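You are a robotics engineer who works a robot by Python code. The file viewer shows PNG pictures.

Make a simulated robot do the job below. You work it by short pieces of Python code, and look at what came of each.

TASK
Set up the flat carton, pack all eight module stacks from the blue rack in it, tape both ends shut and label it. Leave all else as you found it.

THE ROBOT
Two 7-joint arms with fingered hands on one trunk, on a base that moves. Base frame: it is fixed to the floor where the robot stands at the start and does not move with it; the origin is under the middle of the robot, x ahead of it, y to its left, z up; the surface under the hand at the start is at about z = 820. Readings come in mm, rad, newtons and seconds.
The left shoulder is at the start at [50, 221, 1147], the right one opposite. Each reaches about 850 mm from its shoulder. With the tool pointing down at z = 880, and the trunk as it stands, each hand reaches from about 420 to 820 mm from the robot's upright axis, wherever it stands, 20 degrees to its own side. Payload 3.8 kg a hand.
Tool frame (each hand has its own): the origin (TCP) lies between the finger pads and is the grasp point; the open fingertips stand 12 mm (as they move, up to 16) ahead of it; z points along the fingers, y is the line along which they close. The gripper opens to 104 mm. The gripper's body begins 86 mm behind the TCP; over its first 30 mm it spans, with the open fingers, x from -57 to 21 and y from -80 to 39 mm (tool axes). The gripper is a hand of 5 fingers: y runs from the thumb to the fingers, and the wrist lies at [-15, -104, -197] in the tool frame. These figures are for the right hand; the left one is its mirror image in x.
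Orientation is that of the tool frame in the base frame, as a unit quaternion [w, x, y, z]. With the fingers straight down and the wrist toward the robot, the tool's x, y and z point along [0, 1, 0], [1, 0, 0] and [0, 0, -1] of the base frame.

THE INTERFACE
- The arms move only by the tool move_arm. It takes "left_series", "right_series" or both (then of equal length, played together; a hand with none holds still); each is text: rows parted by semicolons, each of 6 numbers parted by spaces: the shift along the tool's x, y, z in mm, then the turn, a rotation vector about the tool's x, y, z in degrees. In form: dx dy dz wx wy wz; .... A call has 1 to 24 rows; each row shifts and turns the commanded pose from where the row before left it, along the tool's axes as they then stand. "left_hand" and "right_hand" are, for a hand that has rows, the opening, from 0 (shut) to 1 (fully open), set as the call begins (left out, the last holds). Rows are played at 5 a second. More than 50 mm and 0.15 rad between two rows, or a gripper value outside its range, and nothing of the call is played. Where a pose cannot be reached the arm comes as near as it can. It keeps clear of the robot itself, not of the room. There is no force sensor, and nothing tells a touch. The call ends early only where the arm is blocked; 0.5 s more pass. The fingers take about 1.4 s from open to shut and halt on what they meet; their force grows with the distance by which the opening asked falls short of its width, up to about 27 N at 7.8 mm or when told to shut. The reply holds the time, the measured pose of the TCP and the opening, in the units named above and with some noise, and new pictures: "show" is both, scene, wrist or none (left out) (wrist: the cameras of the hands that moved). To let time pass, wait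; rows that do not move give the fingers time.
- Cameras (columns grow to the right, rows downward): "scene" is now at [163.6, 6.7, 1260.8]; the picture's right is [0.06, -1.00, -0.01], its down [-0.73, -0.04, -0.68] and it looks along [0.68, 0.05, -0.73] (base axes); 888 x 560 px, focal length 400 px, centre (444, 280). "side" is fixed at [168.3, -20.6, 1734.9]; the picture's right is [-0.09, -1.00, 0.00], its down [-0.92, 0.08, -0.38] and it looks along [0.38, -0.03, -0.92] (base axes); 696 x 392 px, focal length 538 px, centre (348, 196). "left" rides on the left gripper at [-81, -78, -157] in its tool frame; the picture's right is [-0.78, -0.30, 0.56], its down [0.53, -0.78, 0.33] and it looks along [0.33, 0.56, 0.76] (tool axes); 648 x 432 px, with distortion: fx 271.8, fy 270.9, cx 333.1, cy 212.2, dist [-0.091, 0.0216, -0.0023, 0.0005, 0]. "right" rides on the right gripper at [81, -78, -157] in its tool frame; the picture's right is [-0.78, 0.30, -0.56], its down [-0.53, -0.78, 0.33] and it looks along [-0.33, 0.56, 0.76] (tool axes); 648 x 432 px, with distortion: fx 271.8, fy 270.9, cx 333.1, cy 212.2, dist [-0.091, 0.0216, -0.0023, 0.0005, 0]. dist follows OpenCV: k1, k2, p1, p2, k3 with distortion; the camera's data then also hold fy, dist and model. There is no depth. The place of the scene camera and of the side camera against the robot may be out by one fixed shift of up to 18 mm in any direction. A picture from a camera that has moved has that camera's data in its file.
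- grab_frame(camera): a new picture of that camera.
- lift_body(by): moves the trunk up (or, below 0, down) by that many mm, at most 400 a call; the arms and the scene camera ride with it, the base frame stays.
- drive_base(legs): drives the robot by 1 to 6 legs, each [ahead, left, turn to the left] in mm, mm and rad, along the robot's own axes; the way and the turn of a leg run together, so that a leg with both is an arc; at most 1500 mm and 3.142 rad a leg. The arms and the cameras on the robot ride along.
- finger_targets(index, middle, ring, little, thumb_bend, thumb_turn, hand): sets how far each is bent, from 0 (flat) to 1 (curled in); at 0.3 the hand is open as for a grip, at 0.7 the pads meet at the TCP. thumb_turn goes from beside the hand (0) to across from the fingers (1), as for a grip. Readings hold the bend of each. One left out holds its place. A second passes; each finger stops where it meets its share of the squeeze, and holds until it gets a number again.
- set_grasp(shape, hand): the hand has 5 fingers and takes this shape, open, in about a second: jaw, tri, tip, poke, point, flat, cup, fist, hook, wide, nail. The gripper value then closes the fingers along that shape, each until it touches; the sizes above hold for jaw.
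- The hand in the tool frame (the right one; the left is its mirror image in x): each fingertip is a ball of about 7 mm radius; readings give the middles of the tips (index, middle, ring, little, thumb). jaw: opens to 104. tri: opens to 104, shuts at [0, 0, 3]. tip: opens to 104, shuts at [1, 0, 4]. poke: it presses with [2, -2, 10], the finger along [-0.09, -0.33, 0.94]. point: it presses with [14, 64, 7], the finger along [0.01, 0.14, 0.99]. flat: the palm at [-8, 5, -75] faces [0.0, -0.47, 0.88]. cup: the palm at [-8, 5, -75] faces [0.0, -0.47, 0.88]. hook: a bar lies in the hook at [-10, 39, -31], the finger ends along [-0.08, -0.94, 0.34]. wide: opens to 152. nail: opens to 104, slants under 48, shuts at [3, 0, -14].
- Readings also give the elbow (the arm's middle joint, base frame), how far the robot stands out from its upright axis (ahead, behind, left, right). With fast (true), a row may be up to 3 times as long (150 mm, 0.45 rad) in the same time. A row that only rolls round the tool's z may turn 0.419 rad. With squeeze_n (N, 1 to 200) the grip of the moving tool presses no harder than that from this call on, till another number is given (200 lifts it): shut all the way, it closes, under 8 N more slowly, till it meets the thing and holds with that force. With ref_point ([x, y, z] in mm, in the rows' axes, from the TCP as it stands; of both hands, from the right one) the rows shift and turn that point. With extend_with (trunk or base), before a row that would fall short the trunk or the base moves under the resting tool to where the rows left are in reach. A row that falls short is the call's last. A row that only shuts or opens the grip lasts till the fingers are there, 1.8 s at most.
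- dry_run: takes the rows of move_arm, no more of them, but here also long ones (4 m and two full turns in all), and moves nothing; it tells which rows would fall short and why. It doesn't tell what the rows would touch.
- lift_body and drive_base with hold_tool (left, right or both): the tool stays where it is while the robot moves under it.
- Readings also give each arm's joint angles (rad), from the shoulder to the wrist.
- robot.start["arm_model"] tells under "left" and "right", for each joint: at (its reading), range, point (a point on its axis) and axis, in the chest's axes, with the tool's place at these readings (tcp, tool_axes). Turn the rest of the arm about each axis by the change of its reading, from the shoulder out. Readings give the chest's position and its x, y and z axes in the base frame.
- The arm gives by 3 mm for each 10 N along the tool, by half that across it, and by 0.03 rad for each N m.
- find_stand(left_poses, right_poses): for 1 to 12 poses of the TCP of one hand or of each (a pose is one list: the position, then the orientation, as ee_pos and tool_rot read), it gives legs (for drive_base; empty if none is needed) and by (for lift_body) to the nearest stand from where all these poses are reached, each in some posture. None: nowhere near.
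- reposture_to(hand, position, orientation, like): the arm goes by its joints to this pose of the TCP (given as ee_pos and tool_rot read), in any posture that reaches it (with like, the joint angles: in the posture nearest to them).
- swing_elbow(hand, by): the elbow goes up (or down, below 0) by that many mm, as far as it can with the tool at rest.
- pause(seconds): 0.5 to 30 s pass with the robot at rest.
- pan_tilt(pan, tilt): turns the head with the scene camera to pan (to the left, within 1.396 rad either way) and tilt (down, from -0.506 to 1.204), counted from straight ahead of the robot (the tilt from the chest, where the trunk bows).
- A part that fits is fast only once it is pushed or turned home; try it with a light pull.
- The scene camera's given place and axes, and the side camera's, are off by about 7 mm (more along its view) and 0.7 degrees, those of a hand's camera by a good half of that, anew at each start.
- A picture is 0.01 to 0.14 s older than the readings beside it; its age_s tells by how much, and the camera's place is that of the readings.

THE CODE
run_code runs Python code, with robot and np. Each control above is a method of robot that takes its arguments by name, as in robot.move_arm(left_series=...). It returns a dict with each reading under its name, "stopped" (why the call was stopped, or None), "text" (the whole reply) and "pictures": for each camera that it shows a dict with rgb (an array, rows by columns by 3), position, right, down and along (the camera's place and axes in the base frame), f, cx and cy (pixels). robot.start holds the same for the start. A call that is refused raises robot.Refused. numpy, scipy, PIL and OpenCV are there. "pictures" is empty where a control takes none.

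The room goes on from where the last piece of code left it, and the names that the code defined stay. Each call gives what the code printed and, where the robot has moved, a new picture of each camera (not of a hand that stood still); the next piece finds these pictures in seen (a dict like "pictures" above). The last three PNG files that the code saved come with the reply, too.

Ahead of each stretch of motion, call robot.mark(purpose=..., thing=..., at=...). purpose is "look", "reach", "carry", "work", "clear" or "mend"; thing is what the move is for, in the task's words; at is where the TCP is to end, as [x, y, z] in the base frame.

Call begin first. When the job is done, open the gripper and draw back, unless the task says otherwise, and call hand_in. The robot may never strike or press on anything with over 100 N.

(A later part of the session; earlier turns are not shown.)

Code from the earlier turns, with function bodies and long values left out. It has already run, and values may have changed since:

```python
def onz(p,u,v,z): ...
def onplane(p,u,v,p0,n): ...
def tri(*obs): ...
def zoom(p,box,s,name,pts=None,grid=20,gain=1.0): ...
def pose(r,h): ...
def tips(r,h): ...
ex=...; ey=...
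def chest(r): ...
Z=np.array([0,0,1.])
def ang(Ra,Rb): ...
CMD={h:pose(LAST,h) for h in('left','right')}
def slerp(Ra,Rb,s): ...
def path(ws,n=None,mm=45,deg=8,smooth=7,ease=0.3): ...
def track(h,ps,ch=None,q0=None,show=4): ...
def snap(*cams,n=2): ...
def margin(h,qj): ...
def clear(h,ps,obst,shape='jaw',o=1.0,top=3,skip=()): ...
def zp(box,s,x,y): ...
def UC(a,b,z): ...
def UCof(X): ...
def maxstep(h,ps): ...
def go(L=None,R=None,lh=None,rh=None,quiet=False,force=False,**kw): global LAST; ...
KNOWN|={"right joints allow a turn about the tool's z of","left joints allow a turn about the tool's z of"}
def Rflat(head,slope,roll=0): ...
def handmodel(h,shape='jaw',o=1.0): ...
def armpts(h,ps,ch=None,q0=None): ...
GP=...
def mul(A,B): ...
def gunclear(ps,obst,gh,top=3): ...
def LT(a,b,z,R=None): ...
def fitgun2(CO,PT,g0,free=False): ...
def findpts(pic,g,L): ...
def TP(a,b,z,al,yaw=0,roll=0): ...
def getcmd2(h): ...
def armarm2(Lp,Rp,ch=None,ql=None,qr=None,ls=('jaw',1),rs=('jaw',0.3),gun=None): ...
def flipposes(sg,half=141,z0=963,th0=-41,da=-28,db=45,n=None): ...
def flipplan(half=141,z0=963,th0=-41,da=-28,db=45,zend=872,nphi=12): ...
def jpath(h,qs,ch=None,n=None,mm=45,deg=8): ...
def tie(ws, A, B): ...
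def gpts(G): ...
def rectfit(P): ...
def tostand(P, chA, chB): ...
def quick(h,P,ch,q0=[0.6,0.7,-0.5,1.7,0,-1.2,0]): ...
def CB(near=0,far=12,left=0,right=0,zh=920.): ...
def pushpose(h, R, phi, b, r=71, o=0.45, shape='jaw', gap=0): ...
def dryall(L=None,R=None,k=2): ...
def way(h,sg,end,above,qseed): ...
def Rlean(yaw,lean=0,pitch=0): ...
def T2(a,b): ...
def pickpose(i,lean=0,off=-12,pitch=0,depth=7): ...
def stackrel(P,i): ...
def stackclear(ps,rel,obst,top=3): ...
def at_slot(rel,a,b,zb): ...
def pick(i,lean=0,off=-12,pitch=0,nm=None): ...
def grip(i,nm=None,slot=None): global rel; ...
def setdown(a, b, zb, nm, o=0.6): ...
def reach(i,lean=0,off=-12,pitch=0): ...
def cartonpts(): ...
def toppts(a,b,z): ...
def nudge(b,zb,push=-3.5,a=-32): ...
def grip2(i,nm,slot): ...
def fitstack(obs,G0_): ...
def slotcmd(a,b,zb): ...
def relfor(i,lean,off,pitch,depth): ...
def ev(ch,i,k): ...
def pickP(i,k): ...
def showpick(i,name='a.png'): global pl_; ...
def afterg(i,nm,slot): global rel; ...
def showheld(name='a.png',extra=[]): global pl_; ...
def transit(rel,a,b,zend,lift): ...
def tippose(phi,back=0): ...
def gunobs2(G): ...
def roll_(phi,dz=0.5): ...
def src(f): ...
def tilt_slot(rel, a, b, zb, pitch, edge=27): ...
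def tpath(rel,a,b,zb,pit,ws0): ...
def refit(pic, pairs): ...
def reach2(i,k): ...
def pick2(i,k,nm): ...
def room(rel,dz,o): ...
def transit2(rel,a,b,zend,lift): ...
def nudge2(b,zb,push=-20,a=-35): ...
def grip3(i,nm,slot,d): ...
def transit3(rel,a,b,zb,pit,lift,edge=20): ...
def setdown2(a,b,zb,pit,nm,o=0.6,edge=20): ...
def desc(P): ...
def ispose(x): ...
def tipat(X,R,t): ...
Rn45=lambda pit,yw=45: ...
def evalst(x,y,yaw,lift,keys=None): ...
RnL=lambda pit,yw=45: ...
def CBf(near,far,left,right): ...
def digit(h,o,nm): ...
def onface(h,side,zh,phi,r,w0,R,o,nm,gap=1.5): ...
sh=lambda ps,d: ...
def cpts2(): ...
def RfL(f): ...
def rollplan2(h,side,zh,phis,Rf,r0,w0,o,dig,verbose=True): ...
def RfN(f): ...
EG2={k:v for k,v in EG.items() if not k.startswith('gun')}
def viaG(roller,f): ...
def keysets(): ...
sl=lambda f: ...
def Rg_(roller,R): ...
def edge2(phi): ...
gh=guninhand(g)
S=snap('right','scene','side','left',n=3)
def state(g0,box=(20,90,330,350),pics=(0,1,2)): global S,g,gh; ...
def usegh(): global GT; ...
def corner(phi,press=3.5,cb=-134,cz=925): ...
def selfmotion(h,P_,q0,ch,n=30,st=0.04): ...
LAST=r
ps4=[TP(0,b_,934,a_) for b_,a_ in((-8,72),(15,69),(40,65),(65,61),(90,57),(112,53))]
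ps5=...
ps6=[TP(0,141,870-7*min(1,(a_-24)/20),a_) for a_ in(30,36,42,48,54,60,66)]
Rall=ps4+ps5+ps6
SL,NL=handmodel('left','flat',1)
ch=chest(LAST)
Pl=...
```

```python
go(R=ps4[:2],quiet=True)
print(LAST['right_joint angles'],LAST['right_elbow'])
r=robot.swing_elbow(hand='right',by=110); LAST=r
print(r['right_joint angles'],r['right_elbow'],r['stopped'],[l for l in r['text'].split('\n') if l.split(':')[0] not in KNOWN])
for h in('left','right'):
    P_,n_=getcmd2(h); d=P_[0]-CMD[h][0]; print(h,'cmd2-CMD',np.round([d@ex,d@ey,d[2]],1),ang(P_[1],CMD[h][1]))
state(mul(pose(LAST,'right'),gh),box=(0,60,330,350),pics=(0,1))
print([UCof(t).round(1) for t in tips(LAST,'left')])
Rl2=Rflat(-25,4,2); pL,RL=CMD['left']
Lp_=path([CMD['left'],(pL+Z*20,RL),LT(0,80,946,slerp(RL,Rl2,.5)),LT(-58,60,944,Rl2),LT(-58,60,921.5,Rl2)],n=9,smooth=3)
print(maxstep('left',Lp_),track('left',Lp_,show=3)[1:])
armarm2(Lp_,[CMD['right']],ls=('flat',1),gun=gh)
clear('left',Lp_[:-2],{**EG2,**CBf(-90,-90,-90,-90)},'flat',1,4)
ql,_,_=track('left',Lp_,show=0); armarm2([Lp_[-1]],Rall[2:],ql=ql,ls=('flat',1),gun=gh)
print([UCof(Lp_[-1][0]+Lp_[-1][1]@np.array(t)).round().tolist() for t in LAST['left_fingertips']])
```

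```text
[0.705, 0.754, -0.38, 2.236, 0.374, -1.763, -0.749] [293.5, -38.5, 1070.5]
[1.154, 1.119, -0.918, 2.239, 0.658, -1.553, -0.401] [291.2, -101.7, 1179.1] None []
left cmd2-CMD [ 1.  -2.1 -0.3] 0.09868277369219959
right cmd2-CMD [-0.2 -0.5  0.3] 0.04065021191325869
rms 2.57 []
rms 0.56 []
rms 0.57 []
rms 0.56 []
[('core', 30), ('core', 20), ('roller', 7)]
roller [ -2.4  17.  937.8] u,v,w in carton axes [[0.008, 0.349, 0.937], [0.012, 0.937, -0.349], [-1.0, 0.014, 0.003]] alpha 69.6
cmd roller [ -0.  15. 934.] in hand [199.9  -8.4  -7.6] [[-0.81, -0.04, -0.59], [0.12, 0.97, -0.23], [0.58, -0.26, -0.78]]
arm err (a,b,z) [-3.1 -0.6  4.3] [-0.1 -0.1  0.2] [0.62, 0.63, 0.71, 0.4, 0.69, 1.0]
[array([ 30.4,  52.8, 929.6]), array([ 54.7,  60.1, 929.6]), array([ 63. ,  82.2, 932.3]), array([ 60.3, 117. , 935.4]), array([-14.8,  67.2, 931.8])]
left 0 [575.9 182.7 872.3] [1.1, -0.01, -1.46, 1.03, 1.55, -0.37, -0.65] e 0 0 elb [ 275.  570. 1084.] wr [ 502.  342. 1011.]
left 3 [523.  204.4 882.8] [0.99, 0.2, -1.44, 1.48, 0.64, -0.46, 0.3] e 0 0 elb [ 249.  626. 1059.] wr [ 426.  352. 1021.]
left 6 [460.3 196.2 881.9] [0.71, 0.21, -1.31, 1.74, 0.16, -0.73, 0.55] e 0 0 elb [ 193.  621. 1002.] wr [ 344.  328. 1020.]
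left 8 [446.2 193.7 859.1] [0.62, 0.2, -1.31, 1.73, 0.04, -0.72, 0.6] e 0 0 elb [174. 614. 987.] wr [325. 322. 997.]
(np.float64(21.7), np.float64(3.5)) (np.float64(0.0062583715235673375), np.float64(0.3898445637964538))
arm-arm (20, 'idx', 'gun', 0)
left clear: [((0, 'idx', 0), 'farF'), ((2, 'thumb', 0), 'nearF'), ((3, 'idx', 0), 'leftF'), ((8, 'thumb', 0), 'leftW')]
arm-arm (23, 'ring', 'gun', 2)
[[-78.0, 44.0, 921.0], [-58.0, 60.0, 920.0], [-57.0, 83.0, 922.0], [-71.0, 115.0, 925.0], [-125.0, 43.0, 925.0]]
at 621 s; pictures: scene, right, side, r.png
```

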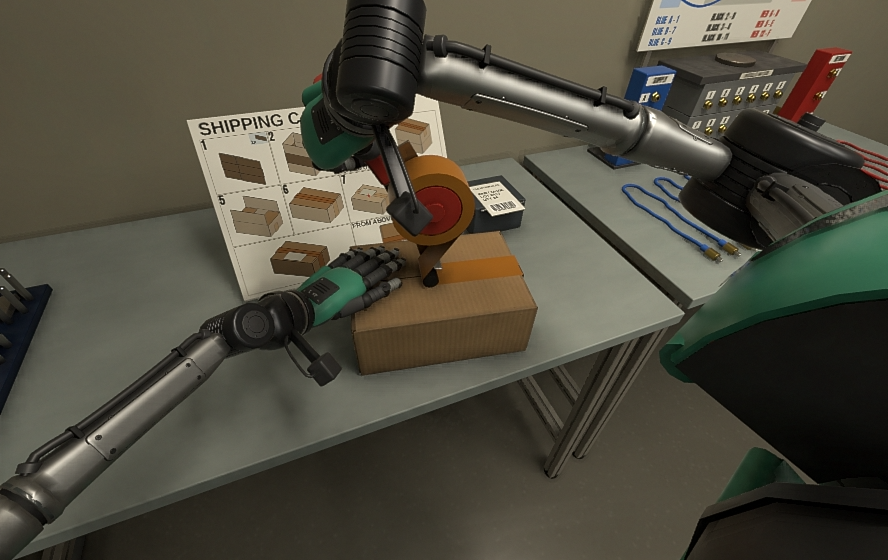

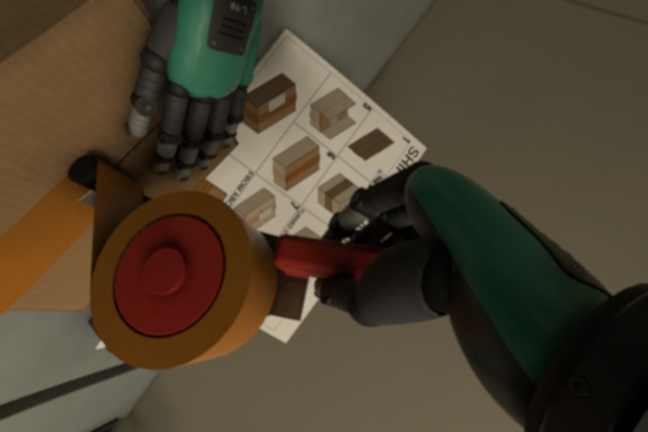

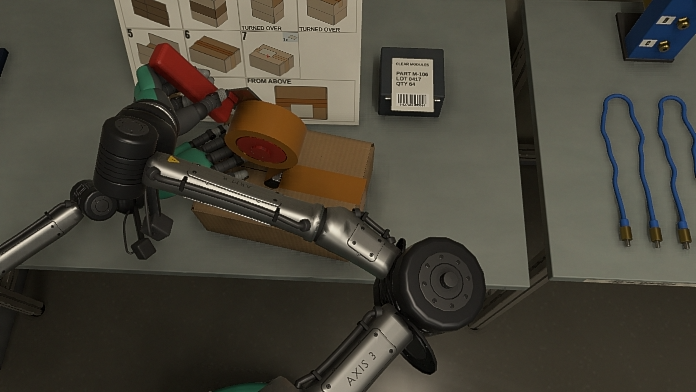

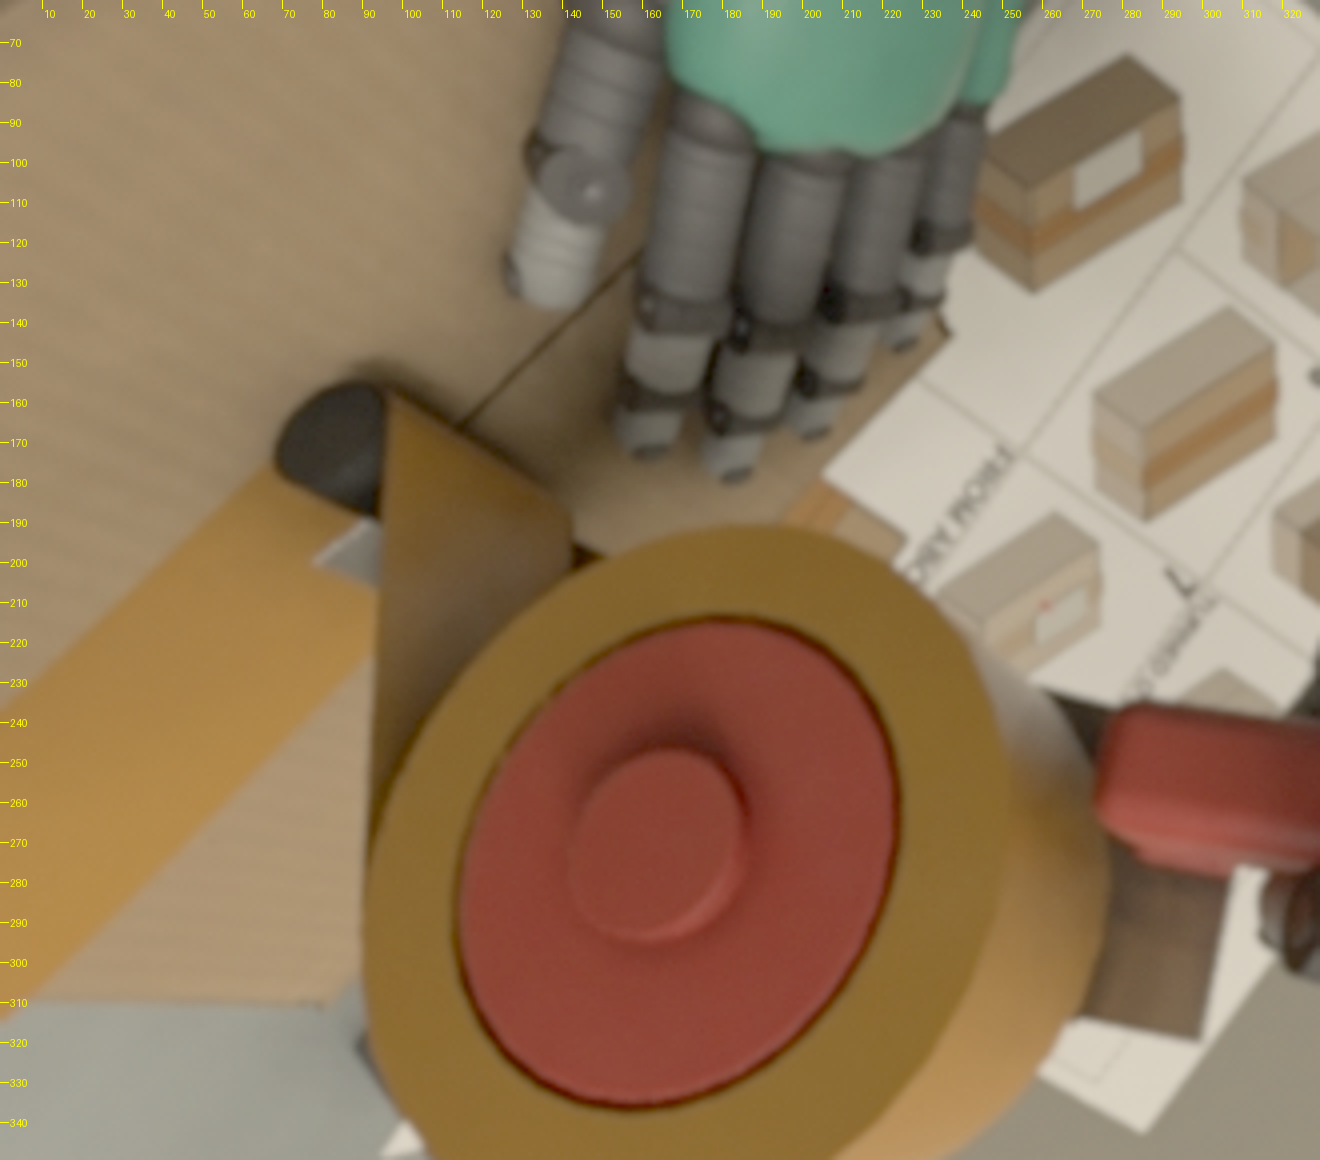

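```python
usegh()
Rl2=Rflat(-25,6,2); pL,RL=CMD['left']
Lp_=path([CMD['left'],(pL+Z*21+ey*3,RL),LT(0,82,947,slerp(RL,Rl2,.5)),LT(-56,60,945,Rl2),LT(-56,60,922,Rl2)],n=9,smooth=3)
ps4=[TP(1,b_,934,a_) for b_,a_ in((26,68),(44,65),(66,61),(90,57),(110,54))]
ql,_,_=track('left',Lp_,show=0); armarm2([Lp_[-1]],ps4+ps5+ps6,ql=ql,ls=('flat',1),gun=gh); print(track('right',ps4+ps5+ps6,show=0)[1:])
robot.mark(purpose='reach',thing='carton: hold it by the near flap',at=Lp_[-1][0].round().tolist())
go(L=Lp_,quiet=True)
print([UCof(t).round(1) for t in tips(LAST,'left')])
robot.mark(purpose='work',thing='tape on the carton top',at=ps4[-1][0].round().tolist())
go(R=ps4,quiet=True)
state(mul(pose(LAST,'right'),gh),box=(0,60,330,350),pics=(0,1))
zoom(S[1],(300,160,560,380),5,'d.png',gain=1.4)
print(LAST['right_joint angles'],LAST['right_elbow'],[UCof(t).round(1) for t in tips(LAST,'left')])
```

```text
arm-arm (18, 'wrist', 'arm4', 11)
(np.float64(0.004323584330080308), np.float64(0.21705075449636602))
[array([-74.1,  43. , 929.3]), array([-53.5,  59.1, 929.7]), array([-53.8,  81.6, 929.9]), array([-68.8, 114.6, 931.6]), array([-127.7,   37.7,  930.8])]
rms 0.48 []
rms 0.46 []
rms 0.48 []
rms 0.47 []
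[('core', 30), ('core', 30), ('roller', 10)]
roller [ -1.  106.7 937.5] u,v,w in carton axes [[0.01, 0.601, 0.799], [-0.003, 0.799, -0.601], [-1.0, 0.003, 0.01]] alpha 53.1
cmd roller [  1. 110. 934.] in hand [201.2  -7.3  -6.2] [[-0.81, -0.03, -0.58], [0.13, 0.96, -0.23], [0.57, -0.26, -0.78]]
arm err (a,b,z) [-1.4  1.1  1.9] [-0.7 -0.2 -0.1] [0.62, 0.63, 0.71, 0.4, 0.69, 1.0]
[1.346, 0.515, -1.206, 1.763, 0.445, -1.794, -0.525] [386.7, 51.8, 1162.8] [array([-75.6,  42. , 928.3]), array([-54.8,  57.3, 928.8]), array([-55.3,  81.9, 929.5]), array([-69.2, 112.9, 933.3]), array([-127.7,   35.7,  932.3])]
at 625 s; pictures: scene, right, left, side, r.png, d.png
```

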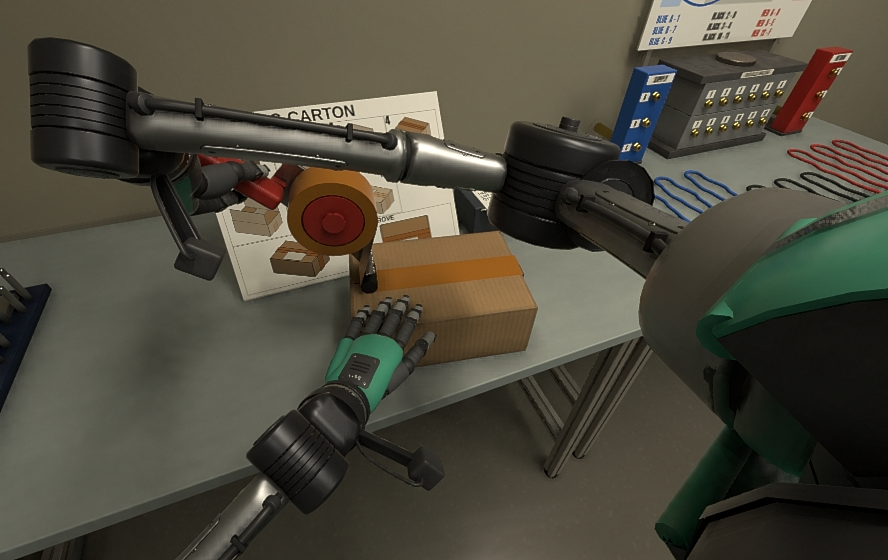

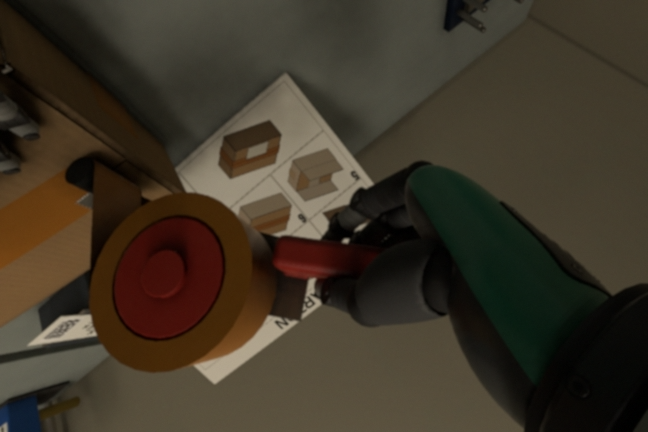

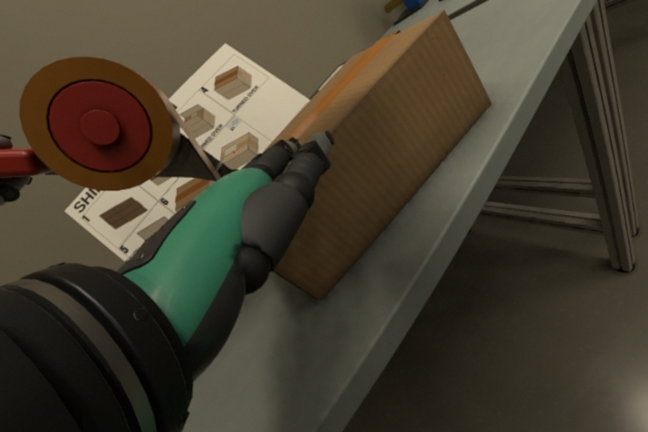

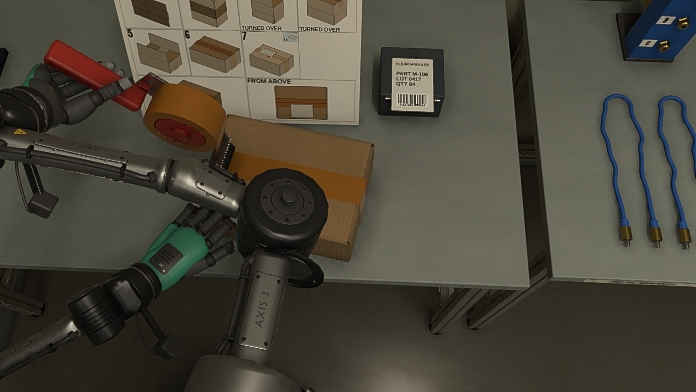

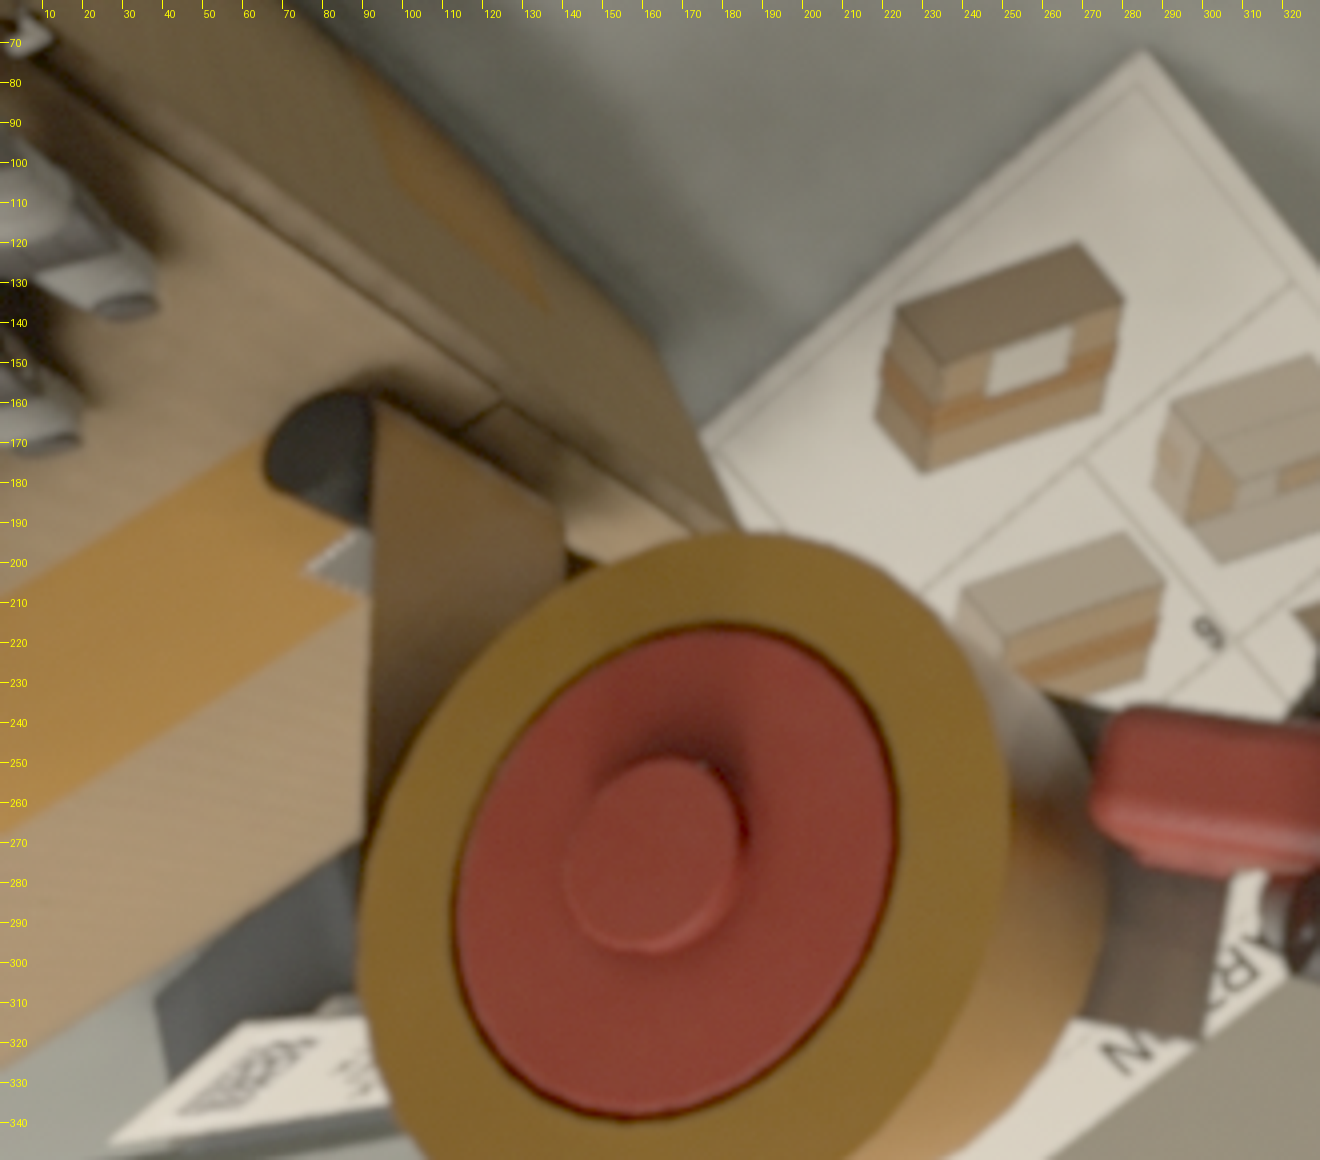

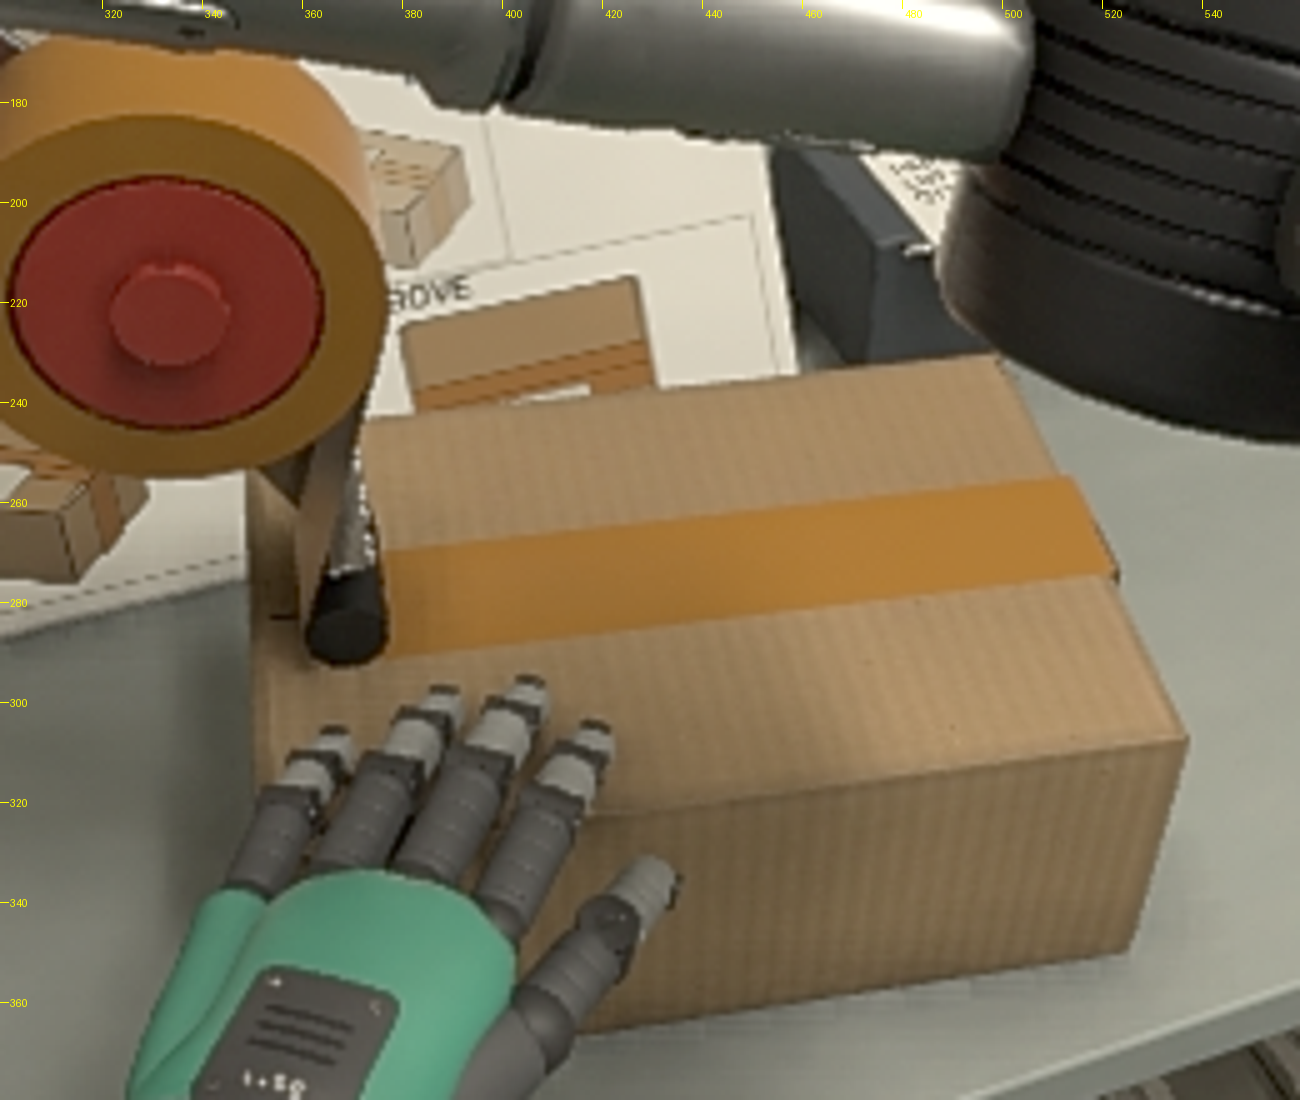

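```python
bx=(0,60,330,350)
print('seam end',UCof(onz(S[0],*zp(bx,4,503,403),926)).round(1), UCof(onz(S[1],*zp((300,160,560,380),5,270,617),926)).round(1))
X,e=tri((S[0],*zp(bx,4,503,403)),(S[1],*zp((300,160,560,380),5,270,617))); print(UCof(X),e)
print('wall top',[UCof(onz(S[0],*zp(bx,4,*q),921)).round(1) for q in((300,205),(500,365),(740,530))])
print('foot',[UCof(onz(S[0],*zp(bx,4,*q),820)).round(1) for q in((310,10),(550,235),(643,335))])
print('bottom tape leg top',[UCof(onplane(S[0],*zp(bx,4,*q),UC(0,130,0),ey)).round(1) for q in((392,185),(552,315))])
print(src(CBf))
```

```text
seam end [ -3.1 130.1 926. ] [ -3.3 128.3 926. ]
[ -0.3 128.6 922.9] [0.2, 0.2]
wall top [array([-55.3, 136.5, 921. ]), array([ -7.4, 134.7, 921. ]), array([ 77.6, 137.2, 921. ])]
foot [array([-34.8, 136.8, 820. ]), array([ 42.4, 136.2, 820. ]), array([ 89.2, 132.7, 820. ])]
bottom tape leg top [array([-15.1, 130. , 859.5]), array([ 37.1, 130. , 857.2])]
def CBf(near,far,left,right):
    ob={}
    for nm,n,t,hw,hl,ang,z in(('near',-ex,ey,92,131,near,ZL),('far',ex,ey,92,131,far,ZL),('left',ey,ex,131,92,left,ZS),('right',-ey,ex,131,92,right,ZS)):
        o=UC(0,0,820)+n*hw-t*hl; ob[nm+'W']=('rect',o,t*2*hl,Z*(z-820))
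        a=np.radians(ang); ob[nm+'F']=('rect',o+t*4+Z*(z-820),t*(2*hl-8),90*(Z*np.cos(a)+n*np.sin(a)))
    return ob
at 625 s; pictures: none, as the robot has not moved
```

```python
usegh()
ps5=[TP(0.5,b_,z_,a_) for b_,z_,a_ in((121,933.5,51),(129,933.5,47),(135,932,42),(139,928.5,37),(141,923,32),(141,914,28))]
print(maxstep('right',ps5),track('right',ps5,show=5)[1:]); armarm2([CMD['left']],ps5,ls=('flat',1),gun=gh)
gunclear(ps5,EG2,gh); clear('right',ps5,EG2,'jaw',0.3,3)
robot.mark(purpose='work',thing='tape on the carton top',at=TP(0,141,870,24)[0].round().tolist())
go(R=ps5,quiet=True)
state(mul(pose(LAST,'right'),gh),box=(0,60,330,350),pics=(0,1,2))
zoom(S[1],(240,180,460,380),5,'d.png',gain=1.4)
print(LAST['right_joint angles'],LAST['right_elbow'])
```

```text
right 0 [ 634.5  291.7 1094.4] [1.36, 0.44, -1.25, 1.68, 0.42, -1.79, -0.53] e 0 0 elb [ 387.   73. 1166.] wr [ 481.  381. 1231.]
right 5 [ 657.3  361.3 1014.9] [1.38, -0.01, -1.51, 1.0, 0.4, -1.72, -0.71] e 0 0 elb [ 376.  204. 1160.] wr [ 520.  499. 1126.]
(np.float64(23.2), np.float64(5.0)) (np.float64(0.0025974059113509935), np.float64(0.21724123240279258))
arm-arm (34, 'lit', 'gun', 0)
gun clear: [((83, 0, 5), 'table'), ((126, 61, 5), 'sign'), ((264, 90, 5), 'rack')]
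right clear: [((141, 'ring', 5), 'sign'), ((155, 'mid', 5), 'table'), ((244, 'palm', 5), 'rack')]
rms 0.11 []
rms 1.42 []
rms 0.7 []
rms 0.48 []
[('roller', 7)]
roller [-429.   109.4 1354. ] u,v,w in carton axes [[-0.238, 0.952, -0.195], [0.619, -0.006, -0.785], [-0.748, -0.307, -0.588]] alpha -11.6
cmd roller [  0.5 141.  914. ] in hand [ 157.9  533.  -189.3] [[-0.39, 0.52, -0.76], [0.05, 0.84, 0.54], [0.92, 0.18, -0.35]]
arm err (a,b,z) [-1.5 -0.6  1. ] [ 0.2 -0.1 -0. ] [0.53, 0.62, 0.72, 0.41, 0.74, 0.97]
[1.356, -0.009, -1.463, 1.012, 0.34, -1.737, -0.723] [374.2, 205.2, 1150.6]
at 627 s; pictures: scene, right, left, side, r.png, d.png
```

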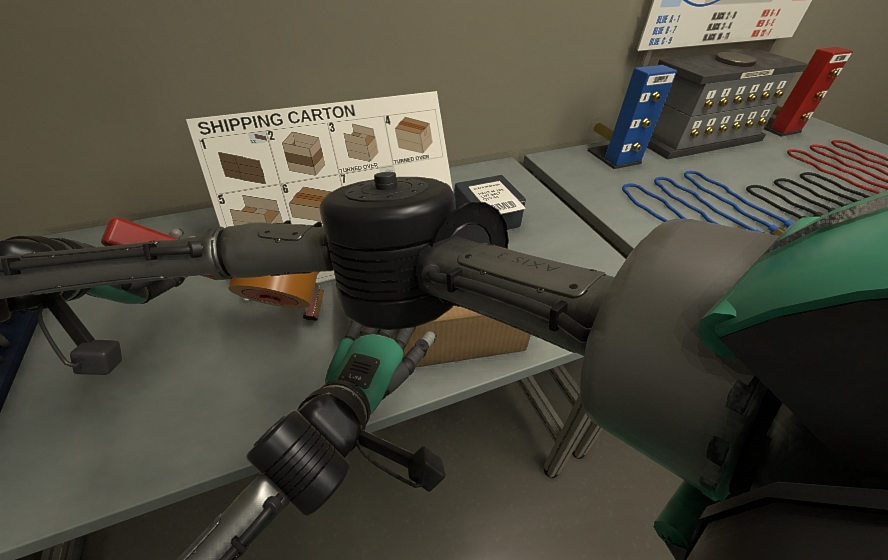

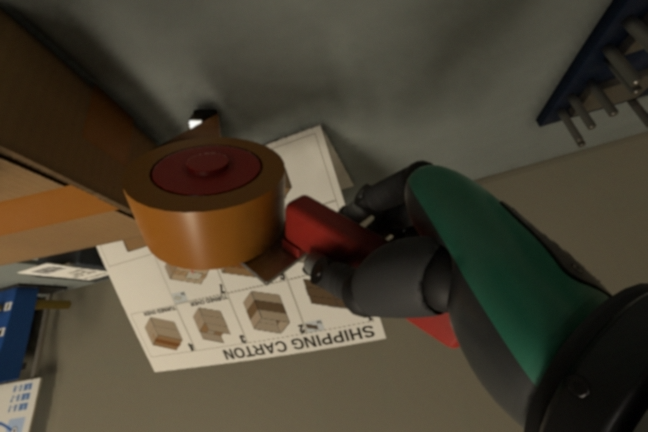

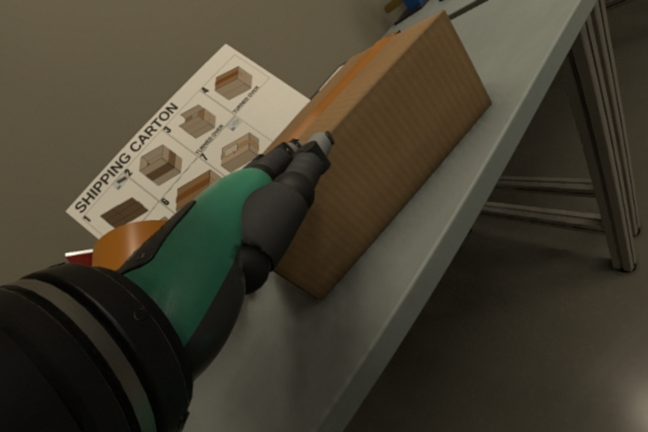

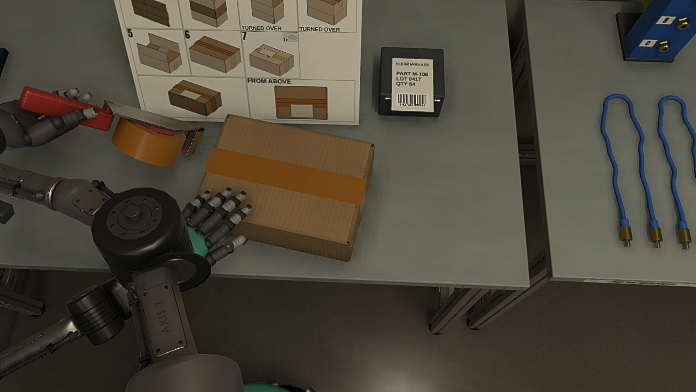

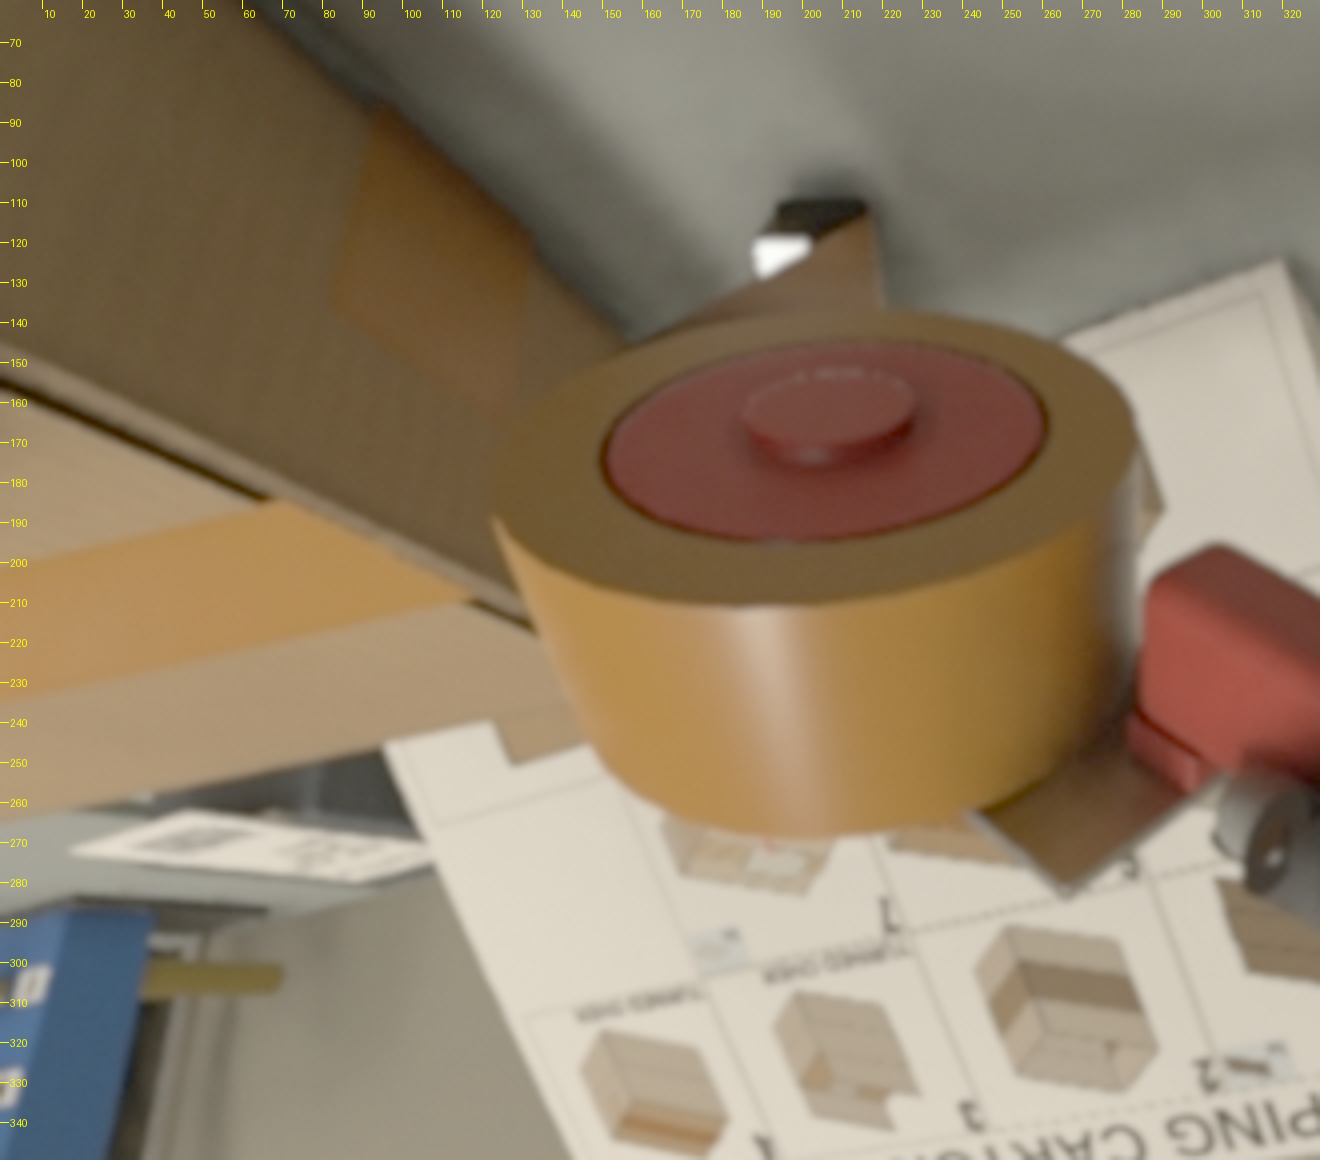

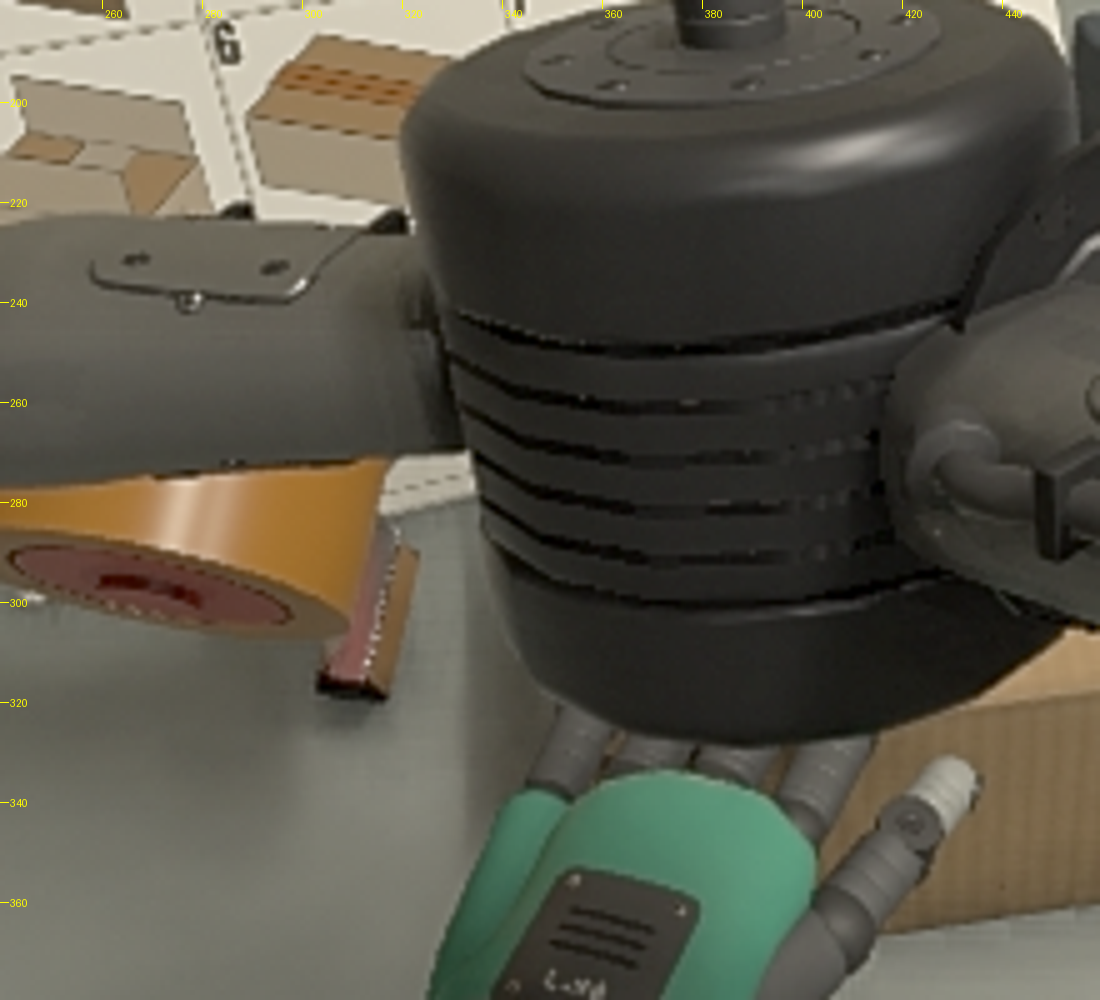

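```python
S=snap('right','scene','side','left',n=6)
zoom(S[2],(0,60,260,220),5,'d.png',gain=1.5,grid=10)
zoom(S[0],(100,80,500,370),3.3,'r.png',gain=2.0,grid=20)
zoom(S[1],(60,190,360,380),4.3,'s.png',gain=1.6,grid=20)
print(GP); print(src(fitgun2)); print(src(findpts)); print(LAST['right_fingertips'],LAST['right_bend'])
```

```text
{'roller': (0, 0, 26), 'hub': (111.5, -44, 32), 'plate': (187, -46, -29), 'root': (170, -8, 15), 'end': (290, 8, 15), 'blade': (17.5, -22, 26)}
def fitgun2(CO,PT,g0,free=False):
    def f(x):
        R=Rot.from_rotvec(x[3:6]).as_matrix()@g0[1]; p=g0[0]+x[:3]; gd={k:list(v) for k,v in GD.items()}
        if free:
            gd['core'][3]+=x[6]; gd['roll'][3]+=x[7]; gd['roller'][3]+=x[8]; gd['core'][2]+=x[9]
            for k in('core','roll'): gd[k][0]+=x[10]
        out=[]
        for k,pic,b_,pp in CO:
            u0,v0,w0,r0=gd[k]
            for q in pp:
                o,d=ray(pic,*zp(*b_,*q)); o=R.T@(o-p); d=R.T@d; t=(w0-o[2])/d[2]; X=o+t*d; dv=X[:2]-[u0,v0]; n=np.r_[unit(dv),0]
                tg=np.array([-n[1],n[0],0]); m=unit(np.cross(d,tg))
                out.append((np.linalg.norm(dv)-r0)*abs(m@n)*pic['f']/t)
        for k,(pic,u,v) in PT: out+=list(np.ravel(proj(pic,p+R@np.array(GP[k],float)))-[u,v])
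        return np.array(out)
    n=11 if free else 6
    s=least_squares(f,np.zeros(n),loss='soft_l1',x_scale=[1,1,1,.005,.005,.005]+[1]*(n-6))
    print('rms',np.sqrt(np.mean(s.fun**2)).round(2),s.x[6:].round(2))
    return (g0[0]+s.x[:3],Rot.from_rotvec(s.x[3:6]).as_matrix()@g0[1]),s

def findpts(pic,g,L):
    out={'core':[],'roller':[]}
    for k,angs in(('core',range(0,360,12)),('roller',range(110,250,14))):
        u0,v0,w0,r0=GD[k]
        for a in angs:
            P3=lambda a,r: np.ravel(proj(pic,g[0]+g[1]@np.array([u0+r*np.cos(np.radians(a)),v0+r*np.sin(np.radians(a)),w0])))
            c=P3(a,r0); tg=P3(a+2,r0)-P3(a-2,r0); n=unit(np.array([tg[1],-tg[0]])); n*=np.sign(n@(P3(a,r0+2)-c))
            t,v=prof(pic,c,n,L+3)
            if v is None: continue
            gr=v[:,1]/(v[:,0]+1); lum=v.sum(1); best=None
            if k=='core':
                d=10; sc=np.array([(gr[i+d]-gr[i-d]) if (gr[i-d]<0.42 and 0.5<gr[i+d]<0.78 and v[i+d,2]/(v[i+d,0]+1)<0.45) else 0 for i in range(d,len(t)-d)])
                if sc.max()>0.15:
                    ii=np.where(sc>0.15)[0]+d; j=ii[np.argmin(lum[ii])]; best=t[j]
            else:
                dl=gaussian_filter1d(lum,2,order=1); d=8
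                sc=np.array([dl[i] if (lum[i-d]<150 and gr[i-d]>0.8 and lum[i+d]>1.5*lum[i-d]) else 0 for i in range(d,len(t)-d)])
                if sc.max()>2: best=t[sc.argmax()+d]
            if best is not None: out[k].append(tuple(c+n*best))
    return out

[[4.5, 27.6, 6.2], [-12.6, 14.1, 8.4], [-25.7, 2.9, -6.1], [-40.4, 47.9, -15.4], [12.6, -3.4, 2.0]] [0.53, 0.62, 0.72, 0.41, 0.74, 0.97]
at 627 s; pictures: d.png, r.png, s.png
```

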